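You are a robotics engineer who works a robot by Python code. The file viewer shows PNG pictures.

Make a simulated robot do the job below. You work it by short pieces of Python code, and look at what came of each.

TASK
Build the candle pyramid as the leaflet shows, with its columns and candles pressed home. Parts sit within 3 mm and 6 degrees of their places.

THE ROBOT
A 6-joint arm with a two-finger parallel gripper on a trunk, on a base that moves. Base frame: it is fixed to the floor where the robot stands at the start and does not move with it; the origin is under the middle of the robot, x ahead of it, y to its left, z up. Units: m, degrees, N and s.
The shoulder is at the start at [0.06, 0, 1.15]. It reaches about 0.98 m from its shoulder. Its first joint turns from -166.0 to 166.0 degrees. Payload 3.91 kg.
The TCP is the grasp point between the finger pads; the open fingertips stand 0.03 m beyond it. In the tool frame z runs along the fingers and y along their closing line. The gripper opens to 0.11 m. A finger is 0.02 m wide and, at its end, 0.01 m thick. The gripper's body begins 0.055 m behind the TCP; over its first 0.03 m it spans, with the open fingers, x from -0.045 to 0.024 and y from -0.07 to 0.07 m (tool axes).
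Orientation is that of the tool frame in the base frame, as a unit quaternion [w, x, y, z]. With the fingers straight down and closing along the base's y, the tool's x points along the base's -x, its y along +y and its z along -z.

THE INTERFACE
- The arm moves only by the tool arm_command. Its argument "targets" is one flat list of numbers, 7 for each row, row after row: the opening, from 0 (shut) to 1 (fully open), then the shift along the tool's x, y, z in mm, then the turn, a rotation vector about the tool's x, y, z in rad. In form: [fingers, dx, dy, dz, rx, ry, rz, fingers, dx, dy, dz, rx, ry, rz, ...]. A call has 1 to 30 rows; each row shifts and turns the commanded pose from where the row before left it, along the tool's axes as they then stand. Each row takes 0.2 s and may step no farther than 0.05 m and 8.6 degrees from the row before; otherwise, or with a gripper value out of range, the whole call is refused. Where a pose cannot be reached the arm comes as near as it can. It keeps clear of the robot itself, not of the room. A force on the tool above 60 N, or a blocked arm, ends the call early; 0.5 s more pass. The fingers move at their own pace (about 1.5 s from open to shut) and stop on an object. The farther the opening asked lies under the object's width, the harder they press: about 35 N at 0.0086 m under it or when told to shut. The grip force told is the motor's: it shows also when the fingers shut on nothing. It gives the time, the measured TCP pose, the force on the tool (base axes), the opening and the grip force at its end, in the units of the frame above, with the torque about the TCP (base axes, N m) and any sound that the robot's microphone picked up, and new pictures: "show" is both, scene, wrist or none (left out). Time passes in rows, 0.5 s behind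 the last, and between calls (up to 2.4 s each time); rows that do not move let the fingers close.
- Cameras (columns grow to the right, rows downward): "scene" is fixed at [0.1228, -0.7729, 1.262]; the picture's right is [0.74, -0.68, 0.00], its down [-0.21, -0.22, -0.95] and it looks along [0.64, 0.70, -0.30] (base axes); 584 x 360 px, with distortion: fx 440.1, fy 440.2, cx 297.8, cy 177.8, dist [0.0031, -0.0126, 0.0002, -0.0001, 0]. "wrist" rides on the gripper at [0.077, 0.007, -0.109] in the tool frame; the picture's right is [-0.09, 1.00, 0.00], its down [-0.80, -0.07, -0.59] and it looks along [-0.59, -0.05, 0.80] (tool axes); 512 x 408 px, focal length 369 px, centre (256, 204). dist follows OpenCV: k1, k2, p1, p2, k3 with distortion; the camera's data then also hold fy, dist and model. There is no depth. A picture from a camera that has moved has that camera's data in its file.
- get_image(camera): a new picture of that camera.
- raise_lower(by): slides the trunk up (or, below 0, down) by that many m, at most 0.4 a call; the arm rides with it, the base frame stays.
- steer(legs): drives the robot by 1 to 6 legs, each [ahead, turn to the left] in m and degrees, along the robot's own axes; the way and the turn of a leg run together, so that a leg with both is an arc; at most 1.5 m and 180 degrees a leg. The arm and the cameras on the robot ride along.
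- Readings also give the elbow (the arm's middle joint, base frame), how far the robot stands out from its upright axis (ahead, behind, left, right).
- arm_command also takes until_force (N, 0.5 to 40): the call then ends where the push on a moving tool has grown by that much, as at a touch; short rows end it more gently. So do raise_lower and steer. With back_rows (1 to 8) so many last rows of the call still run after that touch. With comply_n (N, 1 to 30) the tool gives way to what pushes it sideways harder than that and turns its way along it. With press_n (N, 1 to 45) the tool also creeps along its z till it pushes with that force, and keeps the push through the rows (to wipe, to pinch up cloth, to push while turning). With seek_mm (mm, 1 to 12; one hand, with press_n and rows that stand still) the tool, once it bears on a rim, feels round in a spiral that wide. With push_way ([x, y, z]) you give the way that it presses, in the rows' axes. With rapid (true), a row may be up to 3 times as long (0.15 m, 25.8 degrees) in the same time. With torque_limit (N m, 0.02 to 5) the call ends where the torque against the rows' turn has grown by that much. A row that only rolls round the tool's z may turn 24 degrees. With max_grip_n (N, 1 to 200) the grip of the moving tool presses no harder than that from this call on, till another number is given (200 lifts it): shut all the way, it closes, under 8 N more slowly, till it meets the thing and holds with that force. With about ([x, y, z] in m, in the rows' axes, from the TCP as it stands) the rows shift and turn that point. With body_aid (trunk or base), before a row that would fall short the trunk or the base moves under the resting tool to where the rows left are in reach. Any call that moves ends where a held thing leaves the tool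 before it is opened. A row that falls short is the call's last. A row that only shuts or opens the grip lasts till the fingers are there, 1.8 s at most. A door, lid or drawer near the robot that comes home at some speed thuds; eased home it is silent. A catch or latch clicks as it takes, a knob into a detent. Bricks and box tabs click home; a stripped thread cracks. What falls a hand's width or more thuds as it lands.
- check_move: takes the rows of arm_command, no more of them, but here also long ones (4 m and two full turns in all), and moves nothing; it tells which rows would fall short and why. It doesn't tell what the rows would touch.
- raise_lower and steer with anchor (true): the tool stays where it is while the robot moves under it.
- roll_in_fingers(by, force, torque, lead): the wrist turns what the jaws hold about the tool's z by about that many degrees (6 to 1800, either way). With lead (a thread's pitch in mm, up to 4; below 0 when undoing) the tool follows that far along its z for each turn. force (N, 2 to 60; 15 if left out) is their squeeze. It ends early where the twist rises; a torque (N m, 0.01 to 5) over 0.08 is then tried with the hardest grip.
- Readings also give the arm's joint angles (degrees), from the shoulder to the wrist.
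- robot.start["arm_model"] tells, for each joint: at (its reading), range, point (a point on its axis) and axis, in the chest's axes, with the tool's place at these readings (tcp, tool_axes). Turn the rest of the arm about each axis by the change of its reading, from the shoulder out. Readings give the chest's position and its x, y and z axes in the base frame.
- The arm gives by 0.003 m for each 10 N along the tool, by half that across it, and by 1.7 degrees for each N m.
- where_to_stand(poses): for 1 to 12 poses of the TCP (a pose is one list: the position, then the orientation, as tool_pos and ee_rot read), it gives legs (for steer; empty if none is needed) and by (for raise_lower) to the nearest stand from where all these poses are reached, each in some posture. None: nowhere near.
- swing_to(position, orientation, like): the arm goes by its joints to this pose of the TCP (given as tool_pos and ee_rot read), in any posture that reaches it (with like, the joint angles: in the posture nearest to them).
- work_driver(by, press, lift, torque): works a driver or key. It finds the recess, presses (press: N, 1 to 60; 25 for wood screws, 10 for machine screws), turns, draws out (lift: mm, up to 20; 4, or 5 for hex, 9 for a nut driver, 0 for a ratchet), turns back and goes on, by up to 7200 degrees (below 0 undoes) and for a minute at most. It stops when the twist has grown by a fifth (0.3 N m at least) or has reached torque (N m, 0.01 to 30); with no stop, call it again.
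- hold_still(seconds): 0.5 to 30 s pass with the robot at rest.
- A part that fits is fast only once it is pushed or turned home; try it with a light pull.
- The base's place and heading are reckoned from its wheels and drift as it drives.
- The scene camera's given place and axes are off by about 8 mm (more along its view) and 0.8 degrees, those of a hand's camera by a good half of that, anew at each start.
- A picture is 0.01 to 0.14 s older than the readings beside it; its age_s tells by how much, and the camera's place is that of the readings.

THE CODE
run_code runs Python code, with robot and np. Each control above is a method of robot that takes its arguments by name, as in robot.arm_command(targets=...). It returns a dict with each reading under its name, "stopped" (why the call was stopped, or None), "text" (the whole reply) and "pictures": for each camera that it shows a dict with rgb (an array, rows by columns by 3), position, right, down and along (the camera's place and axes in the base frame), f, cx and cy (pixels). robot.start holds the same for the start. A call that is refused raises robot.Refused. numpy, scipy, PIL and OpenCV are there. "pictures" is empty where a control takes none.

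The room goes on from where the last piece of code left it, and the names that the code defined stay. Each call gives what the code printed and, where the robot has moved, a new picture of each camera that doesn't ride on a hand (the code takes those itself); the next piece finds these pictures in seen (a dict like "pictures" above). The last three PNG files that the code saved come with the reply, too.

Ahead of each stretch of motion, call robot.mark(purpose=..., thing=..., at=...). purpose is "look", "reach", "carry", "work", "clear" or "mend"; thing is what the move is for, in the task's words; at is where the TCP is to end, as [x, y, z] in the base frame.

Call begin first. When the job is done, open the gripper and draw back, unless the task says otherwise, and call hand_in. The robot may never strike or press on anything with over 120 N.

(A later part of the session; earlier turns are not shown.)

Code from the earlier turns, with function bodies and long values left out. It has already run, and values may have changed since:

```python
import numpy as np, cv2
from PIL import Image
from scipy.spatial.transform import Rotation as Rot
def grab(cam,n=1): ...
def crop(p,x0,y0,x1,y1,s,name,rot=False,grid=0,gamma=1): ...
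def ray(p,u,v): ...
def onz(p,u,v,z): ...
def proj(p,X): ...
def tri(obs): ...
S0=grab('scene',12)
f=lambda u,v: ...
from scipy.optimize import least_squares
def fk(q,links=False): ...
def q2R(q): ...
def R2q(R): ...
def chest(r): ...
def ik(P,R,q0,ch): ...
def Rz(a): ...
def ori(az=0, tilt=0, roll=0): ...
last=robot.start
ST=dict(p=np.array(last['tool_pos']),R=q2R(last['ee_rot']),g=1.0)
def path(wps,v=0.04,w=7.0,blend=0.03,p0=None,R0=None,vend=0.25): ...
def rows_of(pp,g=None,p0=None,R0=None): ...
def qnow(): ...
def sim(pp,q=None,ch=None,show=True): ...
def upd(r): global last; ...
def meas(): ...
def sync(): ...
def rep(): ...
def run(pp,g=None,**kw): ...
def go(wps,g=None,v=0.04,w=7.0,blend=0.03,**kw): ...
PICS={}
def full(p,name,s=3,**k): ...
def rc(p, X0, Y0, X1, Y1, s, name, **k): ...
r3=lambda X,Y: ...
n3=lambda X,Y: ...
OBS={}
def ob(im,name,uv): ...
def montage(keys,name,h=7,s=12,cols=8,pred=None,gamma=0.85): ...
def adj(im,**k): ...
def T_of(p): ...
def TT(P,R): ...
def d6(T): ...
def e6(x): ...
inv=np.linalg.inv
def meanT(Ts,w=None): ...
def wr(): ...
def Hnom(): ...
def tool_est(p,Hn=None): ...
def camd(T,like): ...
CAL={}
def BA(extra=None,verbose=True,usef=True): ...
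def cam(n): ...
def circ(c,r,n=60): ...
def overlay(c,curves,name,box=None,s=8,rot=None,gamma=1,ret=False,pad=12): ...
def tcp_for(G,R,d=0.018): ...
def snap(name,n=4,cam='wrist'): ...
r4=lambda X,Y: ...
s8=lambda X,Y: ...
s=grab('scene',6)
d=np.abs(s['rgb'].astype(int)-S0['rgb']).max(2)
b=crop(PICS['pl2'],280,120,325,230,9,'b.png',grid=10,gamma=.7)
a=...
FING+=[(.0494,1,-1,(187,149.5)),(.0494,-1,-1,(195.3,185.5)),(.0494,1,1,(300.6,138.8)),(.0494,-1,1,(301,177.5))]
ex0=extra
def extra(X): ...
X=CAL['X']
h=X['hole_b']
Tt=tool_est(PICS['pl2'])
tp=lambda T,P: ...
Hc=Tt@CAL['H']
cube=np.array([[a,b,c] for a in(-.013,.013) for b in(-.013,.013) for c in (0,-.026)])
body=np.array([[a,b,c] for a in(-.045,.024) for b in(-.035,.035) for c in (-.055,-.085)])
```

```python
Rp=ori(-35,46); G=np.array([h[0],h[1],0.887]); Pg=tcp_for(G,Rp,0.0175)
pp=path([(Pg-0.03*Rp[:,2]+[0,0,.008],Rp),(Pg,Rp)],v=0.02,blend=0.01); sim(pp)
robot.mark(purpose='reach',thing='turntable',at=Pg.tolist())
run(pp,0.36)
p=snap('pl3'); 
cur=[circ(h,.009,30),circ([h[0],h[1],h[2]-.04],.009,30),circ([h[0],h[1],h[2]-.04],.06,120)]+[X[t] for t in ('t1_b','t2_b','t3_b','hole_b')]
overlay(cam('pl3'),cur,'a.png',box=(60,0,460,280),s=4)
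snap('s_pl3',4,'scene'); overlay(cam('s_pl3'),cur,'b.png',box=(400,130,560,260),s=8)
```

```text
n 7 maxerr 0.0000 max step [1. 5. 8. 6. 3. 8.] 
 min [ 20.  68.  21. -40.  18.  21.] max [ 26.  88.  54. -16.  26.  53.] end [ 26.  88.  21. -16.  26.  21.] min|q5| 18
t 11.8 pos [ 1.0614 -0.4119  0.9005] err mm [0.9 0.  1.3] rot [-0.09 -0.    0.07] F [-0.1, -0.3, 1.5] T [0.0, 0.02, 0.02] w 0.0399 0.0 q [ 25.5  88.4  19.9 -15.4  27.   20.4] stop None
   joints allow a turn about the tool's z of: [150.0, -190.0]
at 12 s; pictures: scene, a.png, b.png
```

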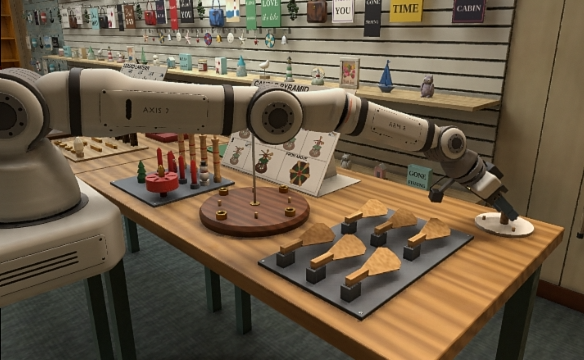

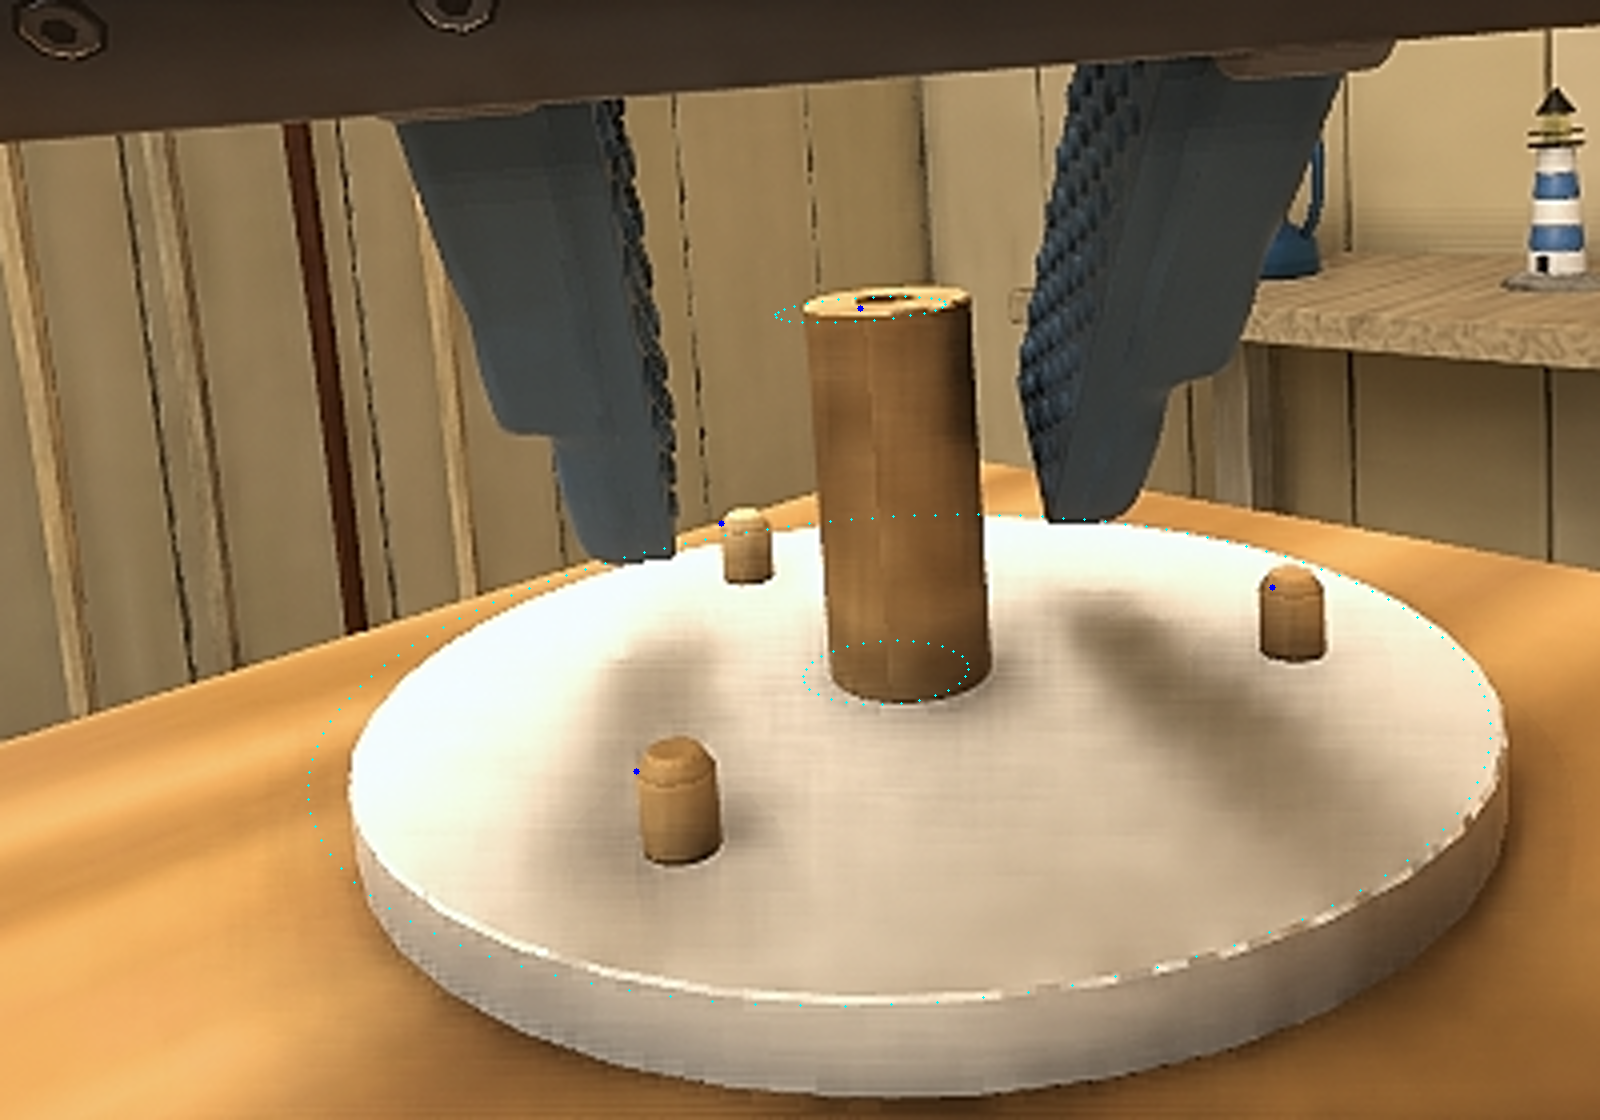

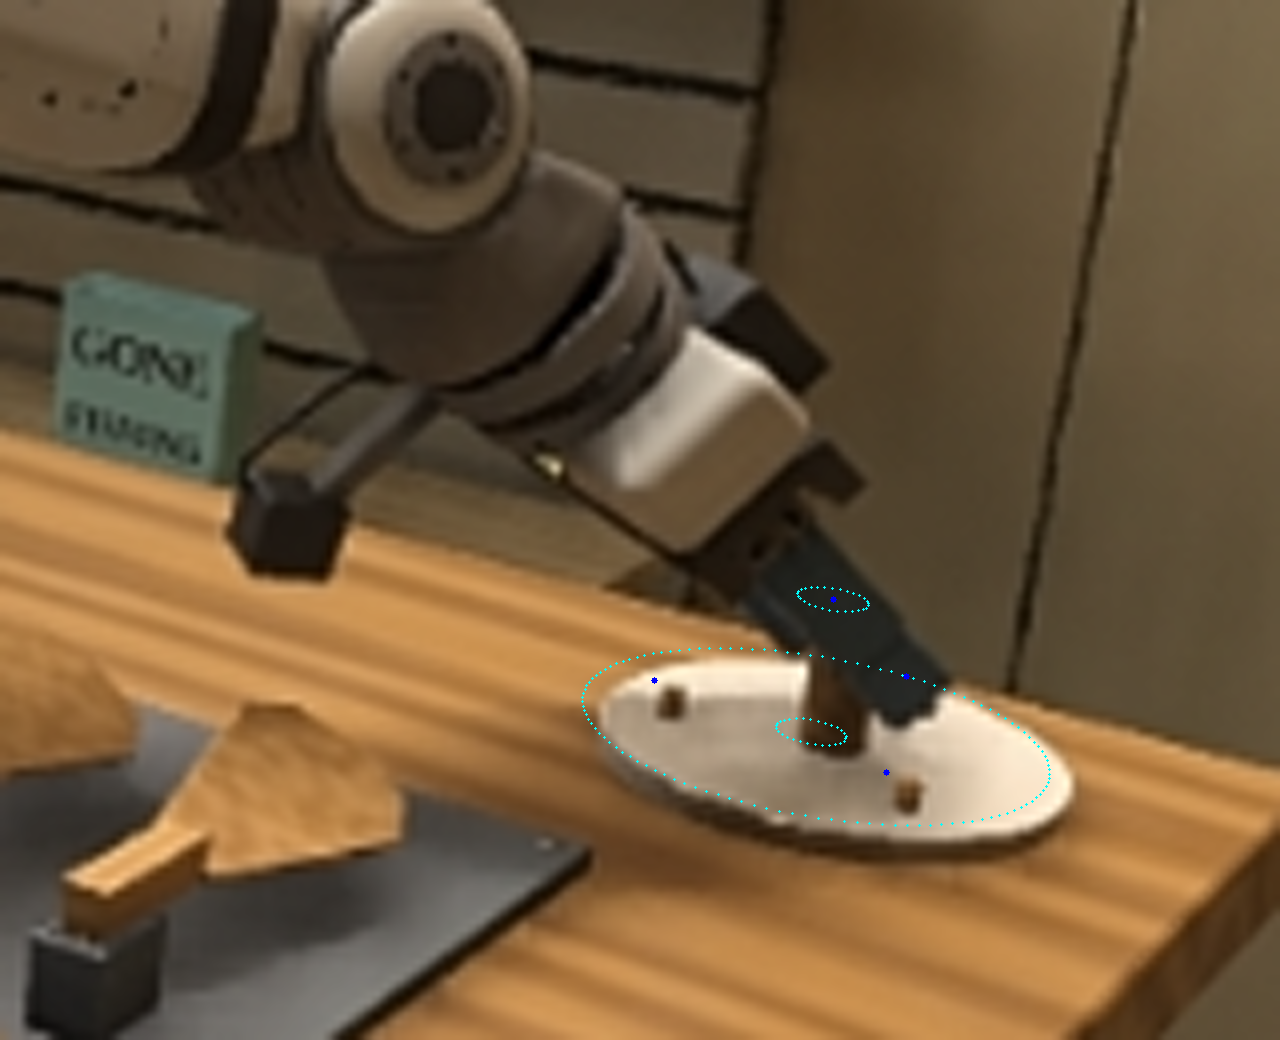

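```python
from scipy.ndimage import map_coordinates, gaussian_filter1d
def edge_pts(c,P,search=3,thr=6,mask=None,sign=0):
    uv=proj(c,P); t=np.gradient(uv,axis=0); t/=np.linalg.norm(t,axis=1)[:,None]+1e-9; n=np.c_[t[:,1],-t[:,0]]
    ds=np.arange(-search-1,search+1.01,.1); S=uv[:,None,:]+ds[None,:,None]*n[:,None,:]
    im=c['rgb'].astype(float)
    V=np.stack([np.mean([map_coordinates(im[:,:,k],[S[...,1]+e*t[:,None,1],S[...,0]+e*t[:,None,0]],order=1,mode='nearest') for e in(-.7,0,.7)],0) for k in range(3)],-1)
    D=gaussian_filter1d(V,6,axis=1,order=1)*10; g=np.linalg.norm(D,axis=2)/1.732
    if sign: g=g*(np.sign(D.sum(2))==sign)
    gi=g[:,10:-10]; j=gi.argmax(1); ok=(gi.max(1)>thr)&(j>0)&(j<gi.shape[1]-1)
    Hh,Ww=im.shape[:2]; ok&=(uv[:,0]>2)&(uv[:,0]<Ww-3)&(uv[:,1]>2)&(uv[:,1]<Hh-3)
    if mask is not None: ok&=mask(uv)
    return uv+ds[j+10][:,None]*n,n,ok
def sil(c,A,B,r0,r1=None,n=14):
    r1=r0 if r1 is None else r1
    A=np.array(A);B=np.array(B);ax=(B-A)/np.linalg.norm(B-A); v=c['position']-(A+B)/2; v=v-ax*(v@ax); d=np.linalg.norm(v); v/=d; s=np.cross(ax,v); k=r0/d
    t=np.linspace(0,1,n)[:,None]; r=r0+(r1-r0)*t
    return [A+(B-A)*t+r*(sg*s*np.sqrt(1-k*k)+v*k) for sg in(1,-1)]
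def arc(c,C,r,a0,a1,n=20,R=None):
    # angles counted from the direction toward the camera
    R=np.eye(3) if R is None else R
    v=R.T@(c['position']-np.array(C)); a=np.arctan2(v[1],v[0])+np.radians(np.linspace(a0,a1,n))
    return np.array(C)+r*np.c_[np.cos(a),np.sin(a),0*a]@R.T
def efit(model,x0,sig,searches=(4,2,1.2),thr=6,show=True):
    x0=np.array(x0,float);x=x0.copy();sig=np.array(sig,float)
    for se in searches:
        E=[edge_pts(m[0],m[1],se,thr,*(m[2:])) for m in model(x)]
        def res(y):
            xx=x0+y*sig
            return np.concatenate([y]+[(((proj(m[0],m[1])-e)*n).sum(1)[ok])/.4 for m,(e,n,ok) in zip(model(xx),E)])
        s=least_squares(res,(x-x0)/sig,loss='soft_l1'); x=x0+s.x*sig
    r=s.fun[len(x):]*.4
    if show: print('fit',x,'sd',(np.sqrt(np.diag(inv(s.jac.T@s.jac)))*sig),'n',len(r),'med px %.2f'%np.median(np.abs(r)))
    return x
def plate_model(cs,fing=False):
    def m(x):
        R=Rot.from_rotvec([x[3],x[4],0]).as_matrix(); C=x[:3]; up=R[:,2]; out=[]
        for c in cs:
            if 'dist' in c:
                out+=[(c,arc(c,C,x[5],-110,110,40,R))]
            else:
                out+=[(c,arc(c,C,x[5],-125,125,70,R)),(c,arc(c,C-up*x[7],x[5],-55,55,30,R))]
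                out+=[(c,s) for s in sil(c,C+up*.002,C+up*(.012 if fing else .038),x[6])]+[(c,arc(c,C,x[6],-70,70,12,R))]
                if not fing: out+=[(c,arc(c,C+up*x[8],x[6],-180,180,24,R))]
        return out
    return m
cs=[cam('pl3'),cam('s_pl3')]
xp=efit(plate_model(cs),[h[0]+.001,h[1]-.004,h[2]-.04,0,0,.06,.009,.006,.04],[.005,.005,.003,.003,.003,.001,.001,.001,.001],searches=(6,3,1.5))
overlay(cs[0],[m[1] for m in plate_model(cs[:1])(xp)],'a.png',s=4)
Tt=tool_est(PICS['pl3']); print(inv(Tt)@np.r_[xp[:2],.887,1])
```

```text
fit [ 1.0725 -0.4242  0.8557 -0.0027 -0.0057  0.0605  0.0089  0.0073  0.0423] sd [0.0002 0.0001 0.0001 0.0008 0.0009 0.0001 0.     0.     0.0001] n 195 med px 0.19
[-0.0022 -0.0042  0.021   1.    ]
at 12 s; pictures: a.png
```

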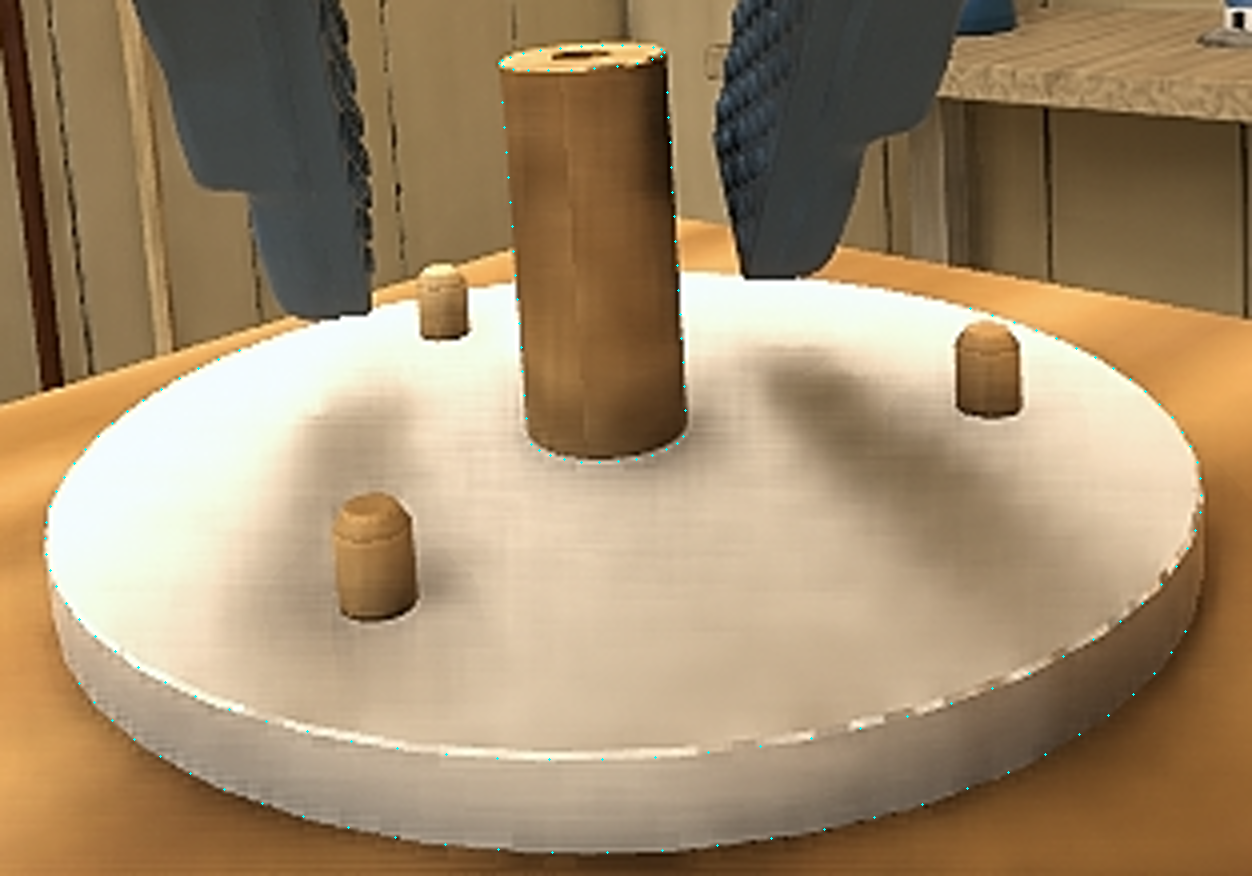

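```python
P=ST['p']-0.004*Rp[:,1]
run([(P,Rp),(P,Rp),(P,Rp)],[0.27,0.0,0.0])
p=snap('pl4'); overlay(cam('pl4'),[m[1] for m in plate_model([cam('pl4')],True)(xp)],'a.png',box=(60,0,460,280),s=4)
# plan the carry
SH=X['shaft'].copy()
for azp in (-35-39,-35-9,-35+21,-35+51,-35+81):
    R1=ori(azp,46); 
    pp=path([(P+[-.01,.005,.09],Rp),(tcp_for([SH[0],SH[1],1.13],R1,.021),R1),(tcp_for([SH[0],SH[1],.915],R1,.021),R1)]); print(azp); Q=sim(pp)
```

```text
t 12.9 pos [ 1.0601 -0.4142  0.9011] err mm [1.9 1.  1.9] rot [0.04 0.06 0.1 ] F [0.4, 0.1, 0.9] T [0.03, 0.05, 0.02] w 0.0158 35.4 q [ 25.8  88.6  19.5 -14.9  27.2  19.8] stop None
   mean force: [-0.27, -0.13, -0.01] | joints allow a turn about the tool's z of: [150.0, -190.0]
-74
n 24 maxerr 0.0000 max step [ 4.  7. 13. 18.  5. 21.] 
 min [-21.  17.  20. -79.  17.  20.] max [ 26.  89. 123. -15.  61. 160.] end [-21.  43. 122. -71.  49. 160.] min|q5| 17
-44
n 24 maxerr 0.0000 max step [ 5.  8. 13. 18.  4. 20.] 
 min [ -19.    8.   20. -113.   13.   20.] max [ 26.  89. 138. -15.  44. 174.] end [ -19.   39.  136. -113.   44.  174.] min|q5| 13
-14
n 24 maxerr 0.0000 max step [ 5.  8. 13. 31.  7. 31.] 
 min [  -8.    1.   20. -159.    6.   20.] max [ 26.  89. 147. -15.  49. 181.] end [  -8.   38.  145. -159.   49.  181.] min|q5| 6
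16
n 24 maxerr 0.0000 max step [ 2.  8. 13. 61.  7. 63.] 
 min [   9.    2.   20.  -17.    2. -181.] max [ 26.  89. 147. 156.  48.  22.] end [   9.   38.  145.  156.   48. -181.] min|q5| 2
46
n 24 maxerr 0.0000 max step [ 1.  8. 13. 38.  6. 42.] 
 min [  19.    9.   20.  -17.    7. -173.] max [ 26.  89. 137. 110.  44.  22.] end [  19.   39.  135.  110.   44. -173.] min|q5| 7
at 13 s; pictures: scene, a.png
```

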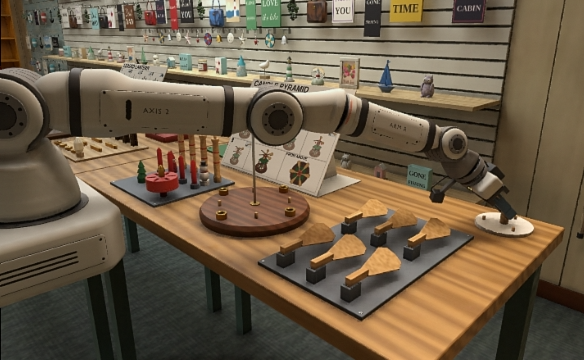

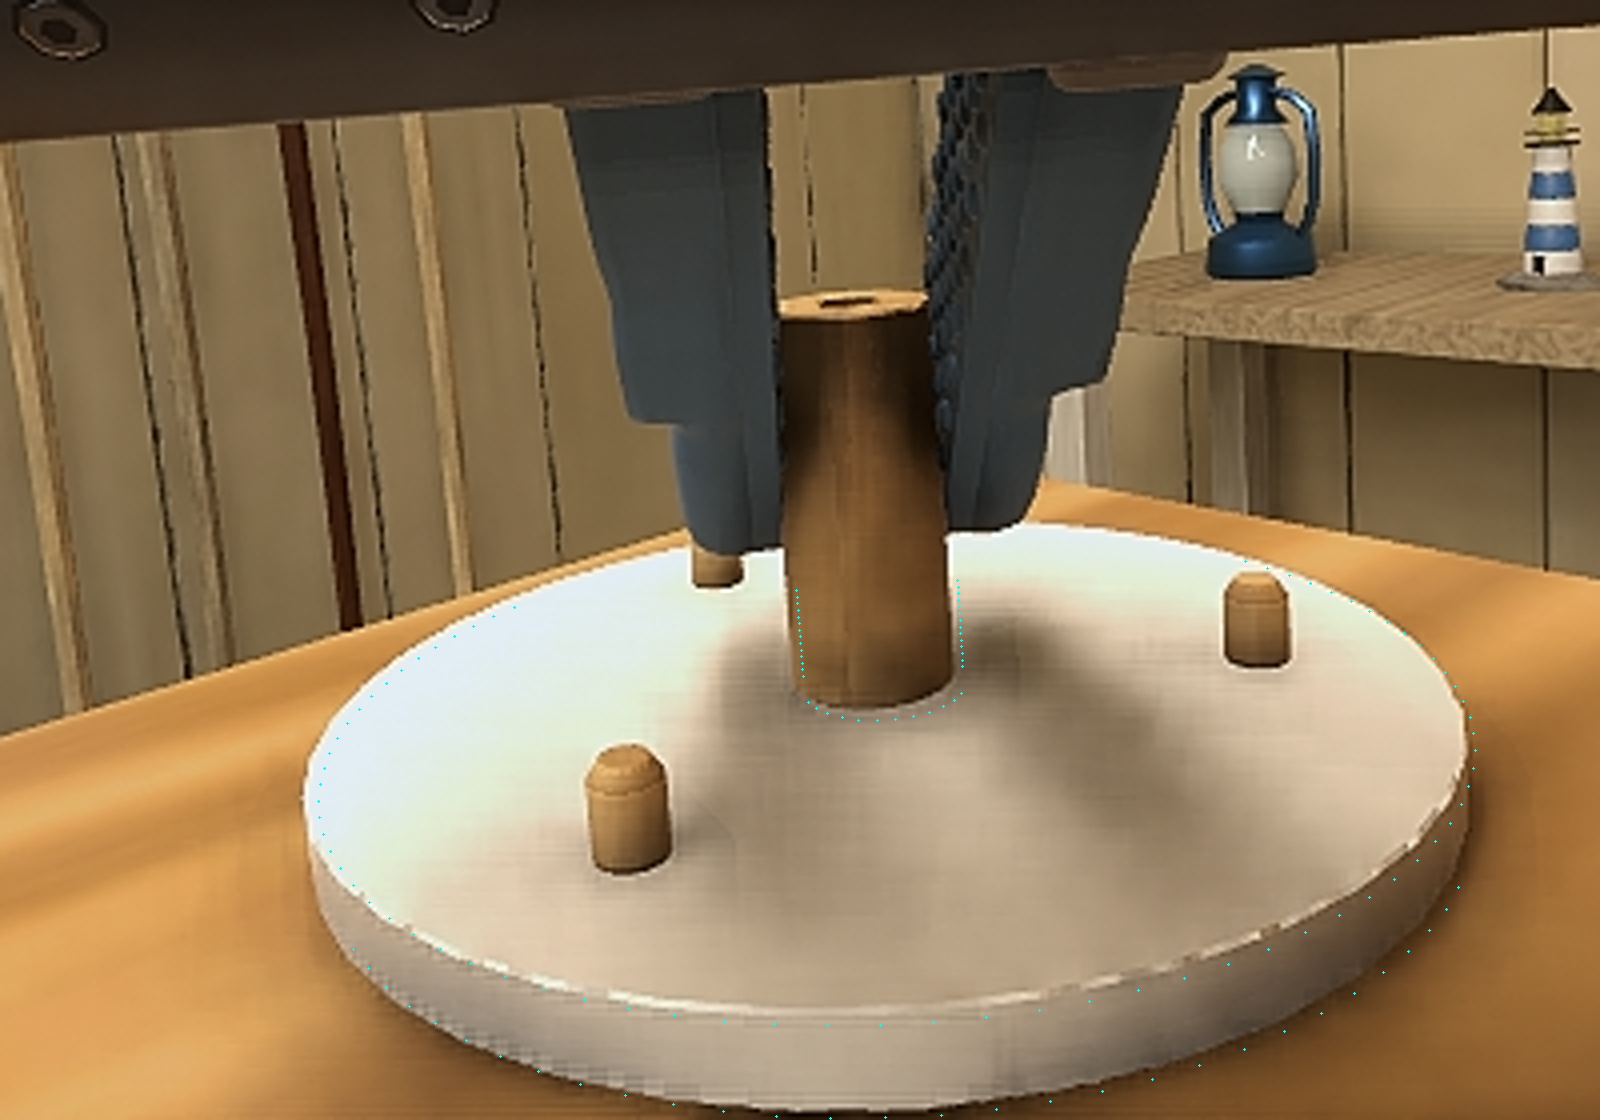

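```python
def kal(p):  # blend the tracked command with the two pose readings
    T=meanT([TT(ST['p'],ST['R']),tool_est(p)],[1,1.3]); ST['p'],ST['R']=T[:3,3],T[:3,:3]
kal(PICS['pl4'])
c=cam('pl4'); x4=efit(plate_model([c],True),xp,[.003,.003,.003,.01,.01,1e-5,1e-5,1e-4,1e-5],searches=(5,2.5,1.2))
Tt=tool_est(PICS['pl4']); Cp=(inv(Tt)@np.r_[x4[:3],1])[:3]; Up=Tt[:3,:3].T@Rot.from_rotvec([x4[3],x4[4],0]).as_matrix()[:,2]
print(Cp,Up,np.degrees(np.arctan2(-Up[0],-Up[2])))
R1=ori(-74,46)
def pose_for(W,R,loc): return np.array(W)-R@loc
over=np.array([SH[0],SH[1],SH[2]+.007+.016])
side=pose_for(over+0.088*R1[:,1],R1,Cp)
pp=path([(ST['p']+[-.012,.006,.08],Rp),([0.90,-0.2,1.14],ori(-55,46)),(side,R1)]); Q=sim(pp)
print(side,min(np.linalg.norm(P+R@CAL['H'][:3,3]-SH) for P,R in pp))
robot.mark(purpose='carry',thing='turntable',at=pose_for([SH[0],SH[1],.883],R1,Cp).tolist())
run(pp,0.0)
p=snap('sh1',6); snap('s_sh1',8,'scene')
overlay(cam('sh1'),[SH,np.linspace(SH,SH-[0,0,.1],20)],'a.png',box=(0,0,512,280),s=3)
overlay(cam('s_sh1'),[SH,circ(tp(tool_est(p),Cp)[0],.0605)],'b.png',box=(190,20,350,150),s=8)
```

```text
fit [ 1.0728 -0.423   0.8569 -0.0025 -0.0061  0.0605  0.0089  0.0073  0.0423] sd [0.0001 0.0001 0.0001 0.0008 0.0009 0.     0.     0.     0.    ] n 135 med px 0.18
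[0.0208 0.0001 0.0421] [-0.7137 -0.0026 -0.7004] 45.540957511597966
n 19 maxerr 0.0000 max step [ 4.  7. 11. 12.  4. 15.] 
 min [-20.  26.  20. -63.  19.  20.] max [ 26.  89. 104. -15.  66. 123.] end [-20.  27. 104. -52.  66. 123.] min|q5| 19
[0.7792 0.0406 1.1385] 0.13410267140827856
t 17.1 pos [0.7786 0.0409 1.1359] err mm [-0.6  0.3 -2.6] rot [ 0.25 -0.19 -0.1 ] F [0.5, 0.2, -0.9] T [0.0, 0.0, 0.01] w 0.0158 35.1 q [-20.4  26.6 103.6 -51.8  65.9 123.9] stop None
   joints allow a turn about the tool's z of: [40.0, -290.0]
at 17 s; pictures: scene, a.png, b.png
```

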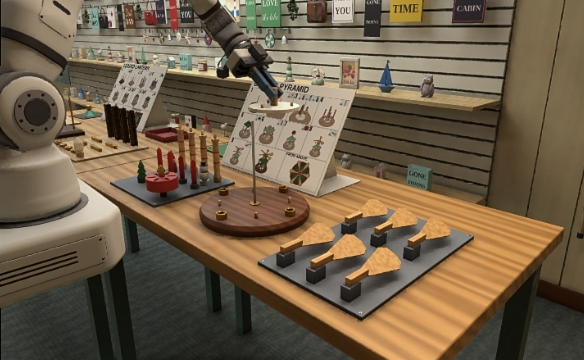

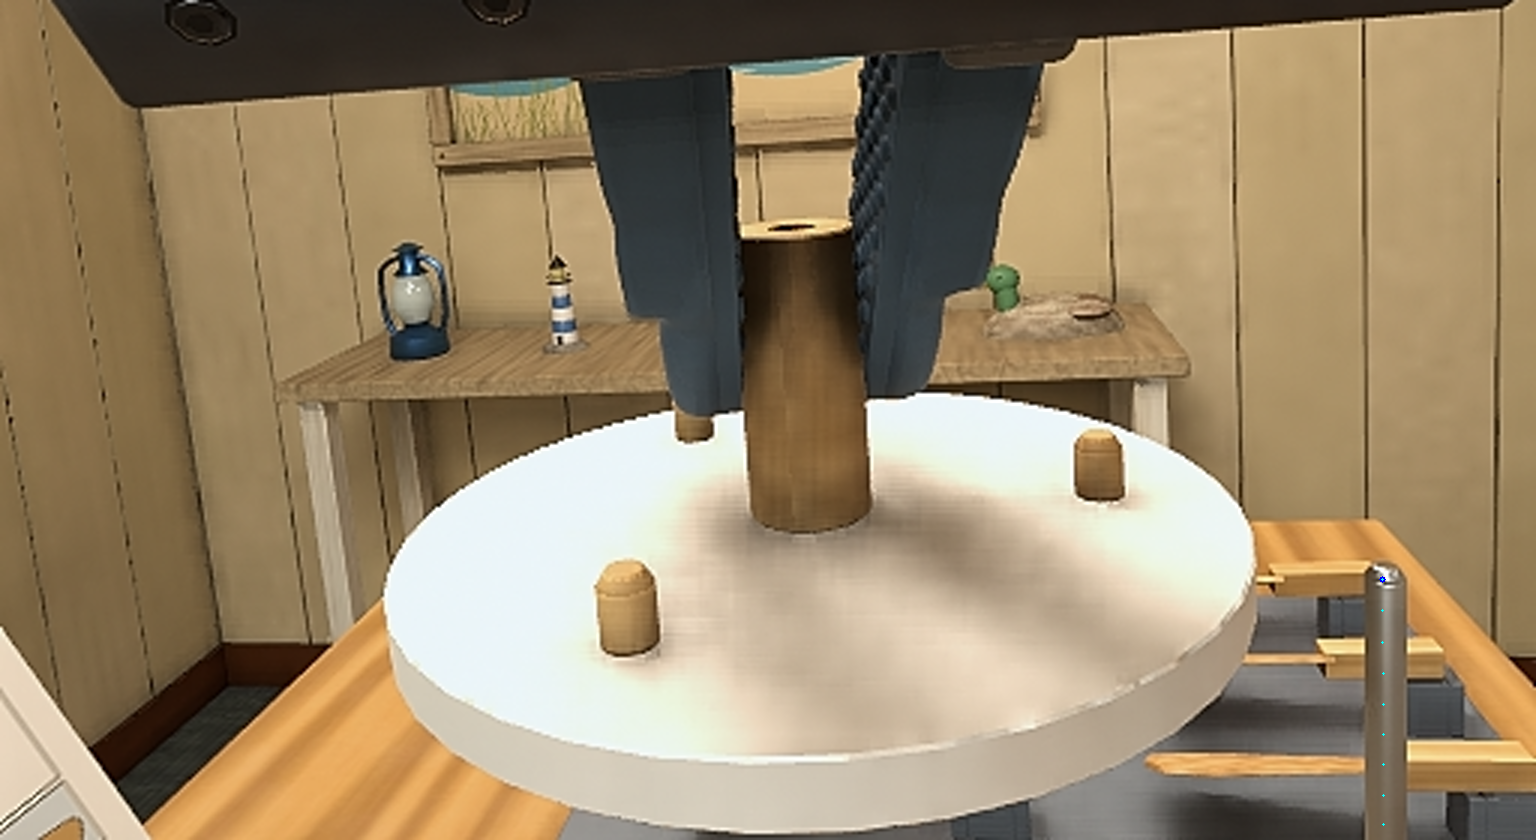

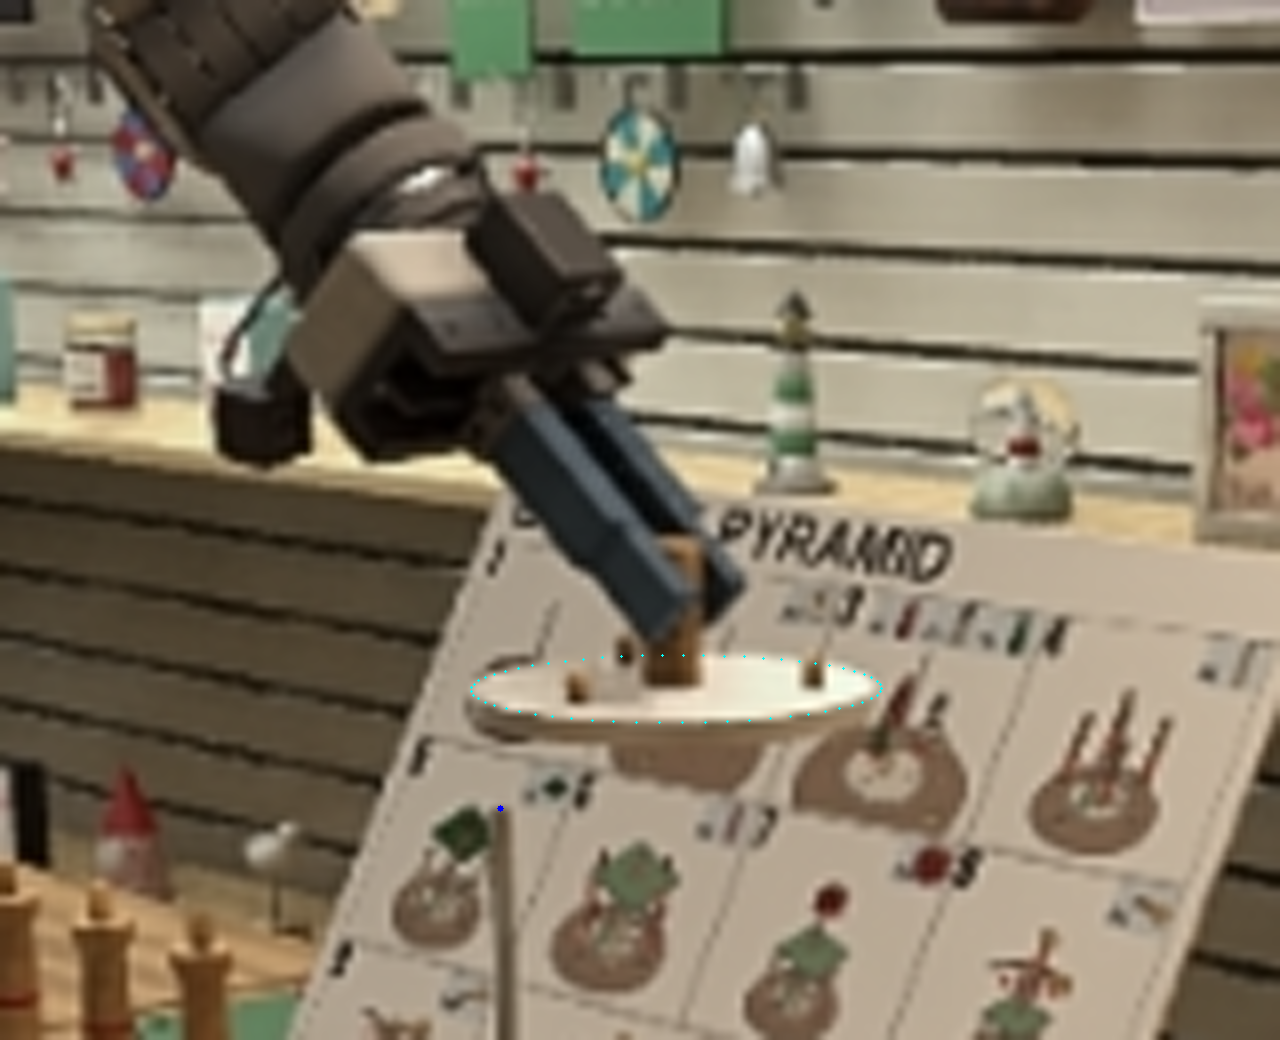

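```python
c=cam('sh1'); cs_=cam('s_sh1'); Tt=tool_est(PICS['sh1'])
x5=efit(plate_model([c],True),np.r_[tp(Tt,Cp)[0],x4[3:]],[.003,.003,.003,.01,.01,1e-5,1e-5,1e-4,1e-5],searches=(3,2,1.2))
print('in hand',(inv(Tt)@np.r_[x5[:3],1])[:3],Cp)
def pm(x):
    C=x[:3]; return [(cs_,arc(cs_,C,.0605,60,115,14)),(cs_,arc(cs_,C,.0605,-115,-60,14)),(cs_,arc(cs_,C,.0605,-50,50,14))]+[(cs_,s) for s in sil(cs_,C+[0,0,.002],C+[0,0,.009],.0089,n=4)]
x6=efit(pm,x5[:3],[.002]*3,searches=(1.5,1)); print('scene vs wrist px',proj(cs_,x6)-proj(cs_,x5[:3]))
def shm(cams):
    def m(x):
        out=[]
        for c,z0,z1 in cams: out+=[(c,s) for s in sil(c,[x[0],x[1],z0],[x[0],x[1],z1],x[2],n=30)]
        return out
    return m
for cams in ([(c,1.02,1.066),(cam('s0'),.90,1.066)],[(cam('w1'),.885,1.066),(cam('s0'),.90,1.066)],[(cam('w1'),.885,1.066),(c,1.02,1.066)],[(cam('w1'),.885,1.066),(c,1.02,1.066),(cam('s0'),.90,1.066)]):
    xs=efit(shm(cams),[SH[0],SH[1],.003],[.003,.003,.0005],searches=(2,1.2))
o,d=ray(c,50.2,89.5); print(o+d*np.linalg.norm((xs[:2]-o[:2]))/np.linalg.norm(d[:2]))
```

```text
fit [ 0.7841  0.0271  1.0925 -0.0036 -0.008   0.0605  0.0089  0.0073  0.0423] sd [0.     0.0001 0.     0.001  0.0007 0.     0.     0.     0.    ] n 136 med px 0.17
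in hand [0.0209 0.0002 0.042 ] [0.0208 0.0001 0.0421]
fit [0.7854 0.0307 1.0921] sd [0.002  0.0025 0.0006] n 50 med px 0.24
scene vs wrist px [-0.5171 -0.0526]
fit [0.6985 0.0003 0.003 ] sd [0.0001 0.0004 0.    ] n 102 med px 0.10
fit [0.699  0.0009 0.0029] sd [0.0001 0.0001 0.    ] n 119 med px 0.10
fit [0.6987 0.0011 0.0029] sd [0. 0. 0.] n 105 med px 0.09
fit [0.6987 0.0011 0.0029] sd [0. 0. 0.] n 163 med px 0.10
[0.6989 0.001  1.0728]
at 17 s; pictures: none, as the robot has not moved
```

```python
SH=np.array([0.6987,0.0010,1.0728])
dl=np.r_[SH[:2]-x5[:2]+[.0003,-.0002],-0.005]
P=ST['p']+dl
go([(P+[0,0,.003],None),(P,None)],v=0.03,blend=0.01)
snap('s_sh2',8,'scene'); p=snap('sh2',2); Tt=tool_est(p); print(tp(Tt,Cp))
cs_=cam('s_sh2'); x6=efit(pm,tp(Tt,Cp)[0],[.002]*3,searches=(1.5,1)); print('plate px',proj(cs_,x6),'shaft px',proj(cs_,[SH[0],SH[1],x6[2]]))
overlay(cs_,[SH,circ([SH[0],SH[1],x6[2]],.0605)],'b.png',box=(200,70,300,150),s=12)
```

```text
t 18.4 pos [0.693  0.0142 1.133 ] err mm [-1.2 -0.1 -0.5] rot [ 0.15 -0.25  0.01] F [-0.7, 0.4, -0.3] T [-0.01, 0.0, 0.0] w 0.0158 34.7 q [-21.1  16.8 120.5 -54.2  61.9 130.5] stop None
   joints allow a turn about the tool's z of: [40.0, -300.0]
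[[ 0.6982 -0.0002  1.0884]]
fit [0.6987 0.0029 1.0877] sd [0.0015 0.002  0.0005] n 50 med px 0.20
plate px [251.1827 113.058 ] shaft px [251.7015 113.1729]
at 18 s; pictures: scene, b.png
```

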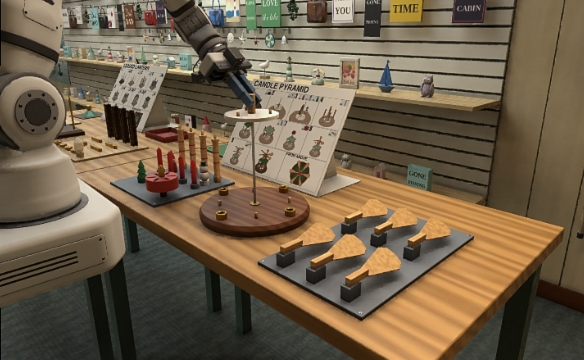

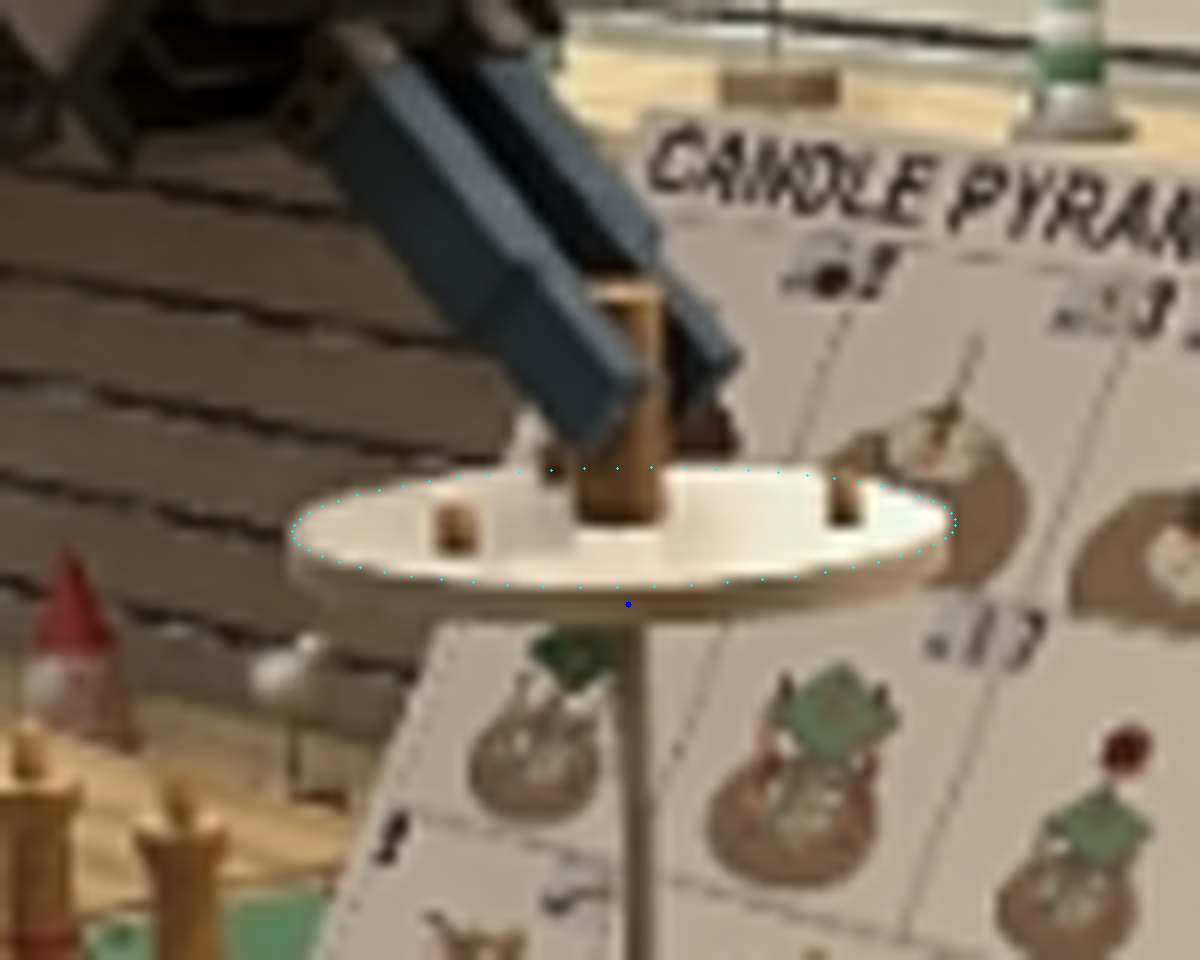

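```python
def down(dz,step=0.004,dxy=(0,0),**kw):
    n=max(1,int(np.ceil(abs(dz)/step))); P=ST['p']+[dxy[0],dxy[1],0]
    return run([(P-[0,0,dz*(i+1)/n],ST['R']) for i in range(n)],**kw)
r=down(0.03,0.003,dxy=(.0008,0),until_force=5)
```

```text
t 20.2 pos [0.6939 0.0121 1.1174] err mm [-1.1 -2.2 13.9] rot [ 0.01 -0.01 -0.01] F [-1.8, -2.1, -0.9] T [-0.06, 0.1, 0.0] w 0.0158 35.3 q [-20.8  18.5 121.1 -55.3  60.7 132.3] stop stopped in row 7: the force on the tool changed by as much as was asked; the commanded pose now lies on the row's line, as far along as the tool got
   joints allow a turn about the tool's z of: [40.0, -300.0] | stopped in row 7: the force on the tool changed by as much as was asked; the commanded pose now lies on the row's line, as far along as the tool got
at 20 s; pictures: scene
```

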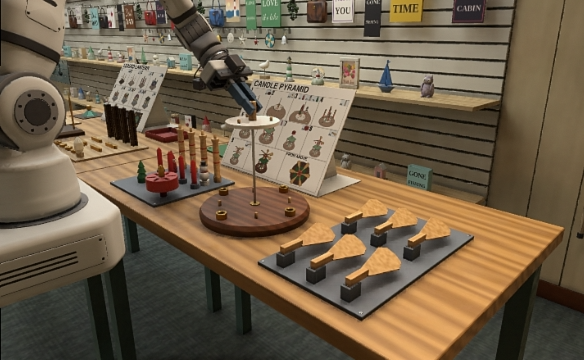

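```python
p=snap('sh3',3); Tt=tool_est(p); c=cam('sh3')
x7=efit(plate_model([c],True),np.r_[tp(Tt,Cp)[0],x4[3:]],[.003,.003,.003,.03,.03,1e-5,1e-5,1e-4,1e-5],searches=(5,2,1.2))
print('in hand',(inv(Tt)@np.r_[x7[:3],1])[:3],Cp)
full(p,'a.png',rot=True)
```

```text
fit [ 0.6989 -0.0019  1.0729 -0.007  -0.0031  0.0605  0.0089  0.0073  0.0423] sd [0.     0.0001 0.0001 0.001  0.0007 0.     0.     0.     0.    ] n 133 med px 0.19
in hand [0.021  0.0003 0.042 ] [0.0208 0.0001 0.0421]
at 20 s; pictures: a.png
```

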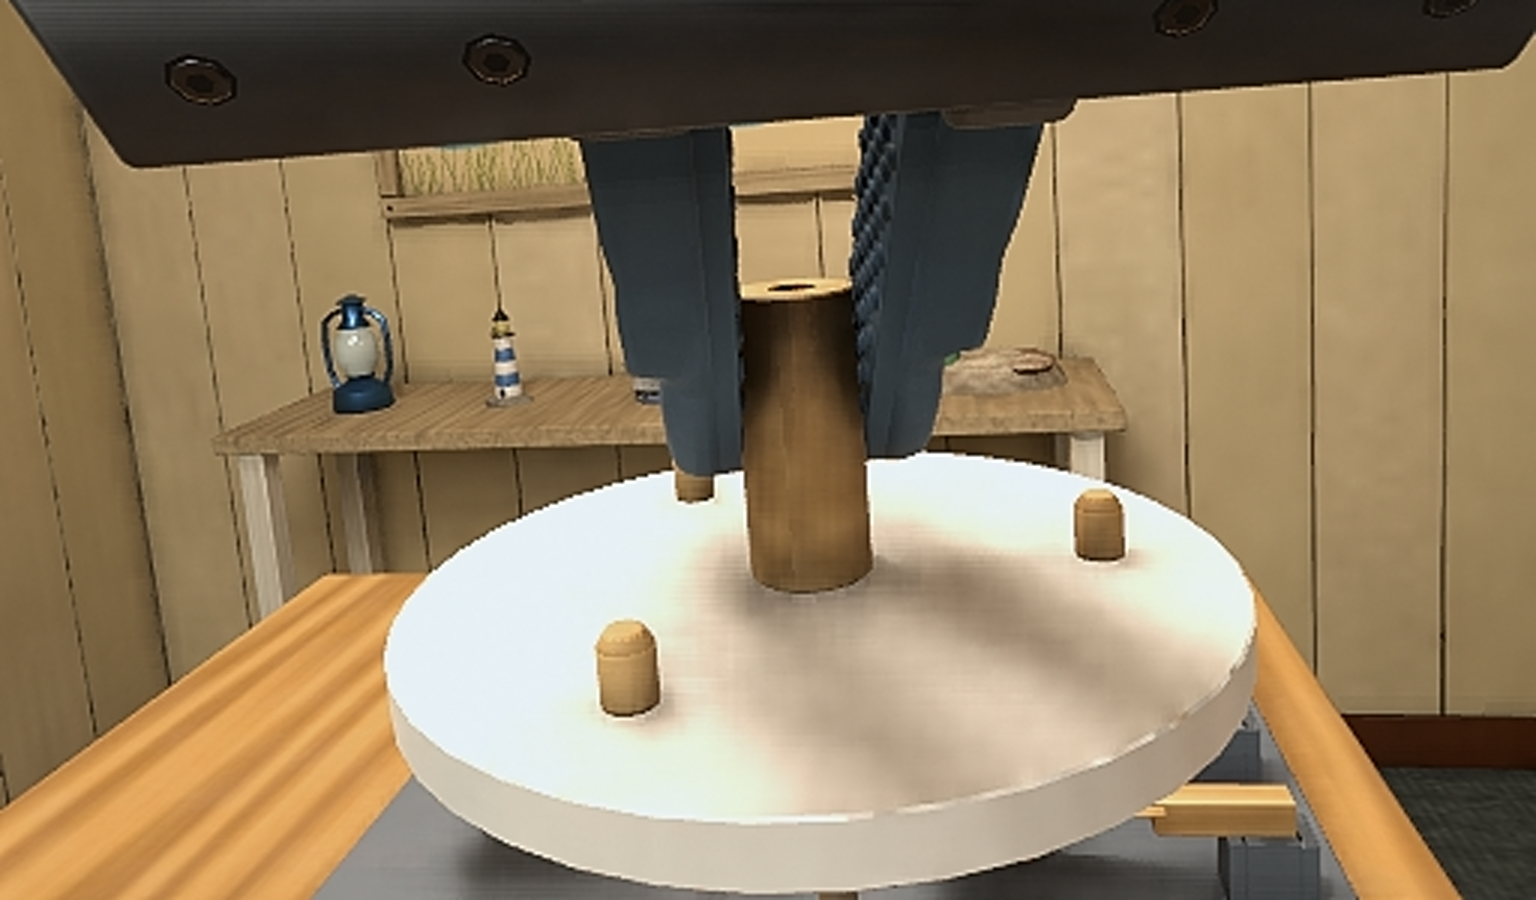

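```python
r=down(0.06,0.005,dxy=(-.0003,-.0004),until_force=8,comply_n=2)
sync()
```

```text
t 23.0 pos [0.6948 0.0116 1.0577] err mm [ 1.2 -0.1  0.3] rot [ 0.04 -0.03 -0.08] F [-3.9, -2.8, 1.1] T [-0.06, 0.04, -0.06] w 0.0158 34.7 q [-20.8  25.3 123.  -59.8  56.1 141. ] stop None
   joints allow a turn about the tool's z of: [30.0, -310.0]
at 23 s; pictures: scene
```

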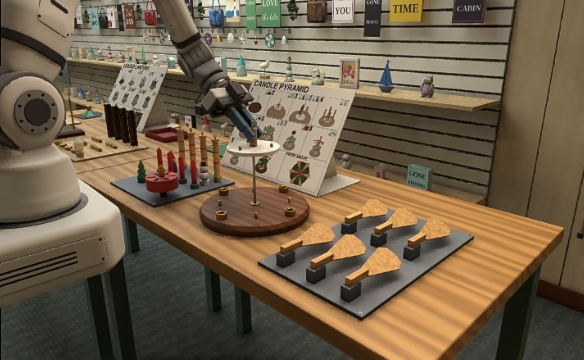

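```python
r=down(0.134,0.005,dxy=(-.0007,-.0005),until_force=7,comply_n=1.5)
sync(); p=snap('sh4',3); snap('s_sh4',6,'scene'); print(tp(tool_est(p),Cp))
full(p,'a.png',rot=True)
overlay(cam('s_sh4'),[X[k] for k in ('cupA','cupB','cupC','cupD','shaft')],'b.png',box=(180,90,330,240),s=7)
```

```text
t 29.0 pos [0.6934 0.0128 0.9298] err mm [-0.7  1.7  6.1] rot [-0.09 -0.12 -0.04] F [-0.5, -0.5, 0.7] T [-0.03, 0.03, 0.0] w 0.0158 35.1 q [-20.8  42.6 122.3 -71.4  49.3 160.1] stop stopped in row 27: the force on the tool changed by as much as was asked; the commanded pose now lies on the row's line, as far along as the tool got
   joints allow a turn about the tool's z of: [10.0, -330.0] | stopped in row 27: the force on the tool changed by as much as was asked; the commanded pose now lies on the row's line, as far along as the tool got
[[ 0.6984 -0.0022  0.8849]]
at 29 s; pictures: scene, a.png, b.png
```

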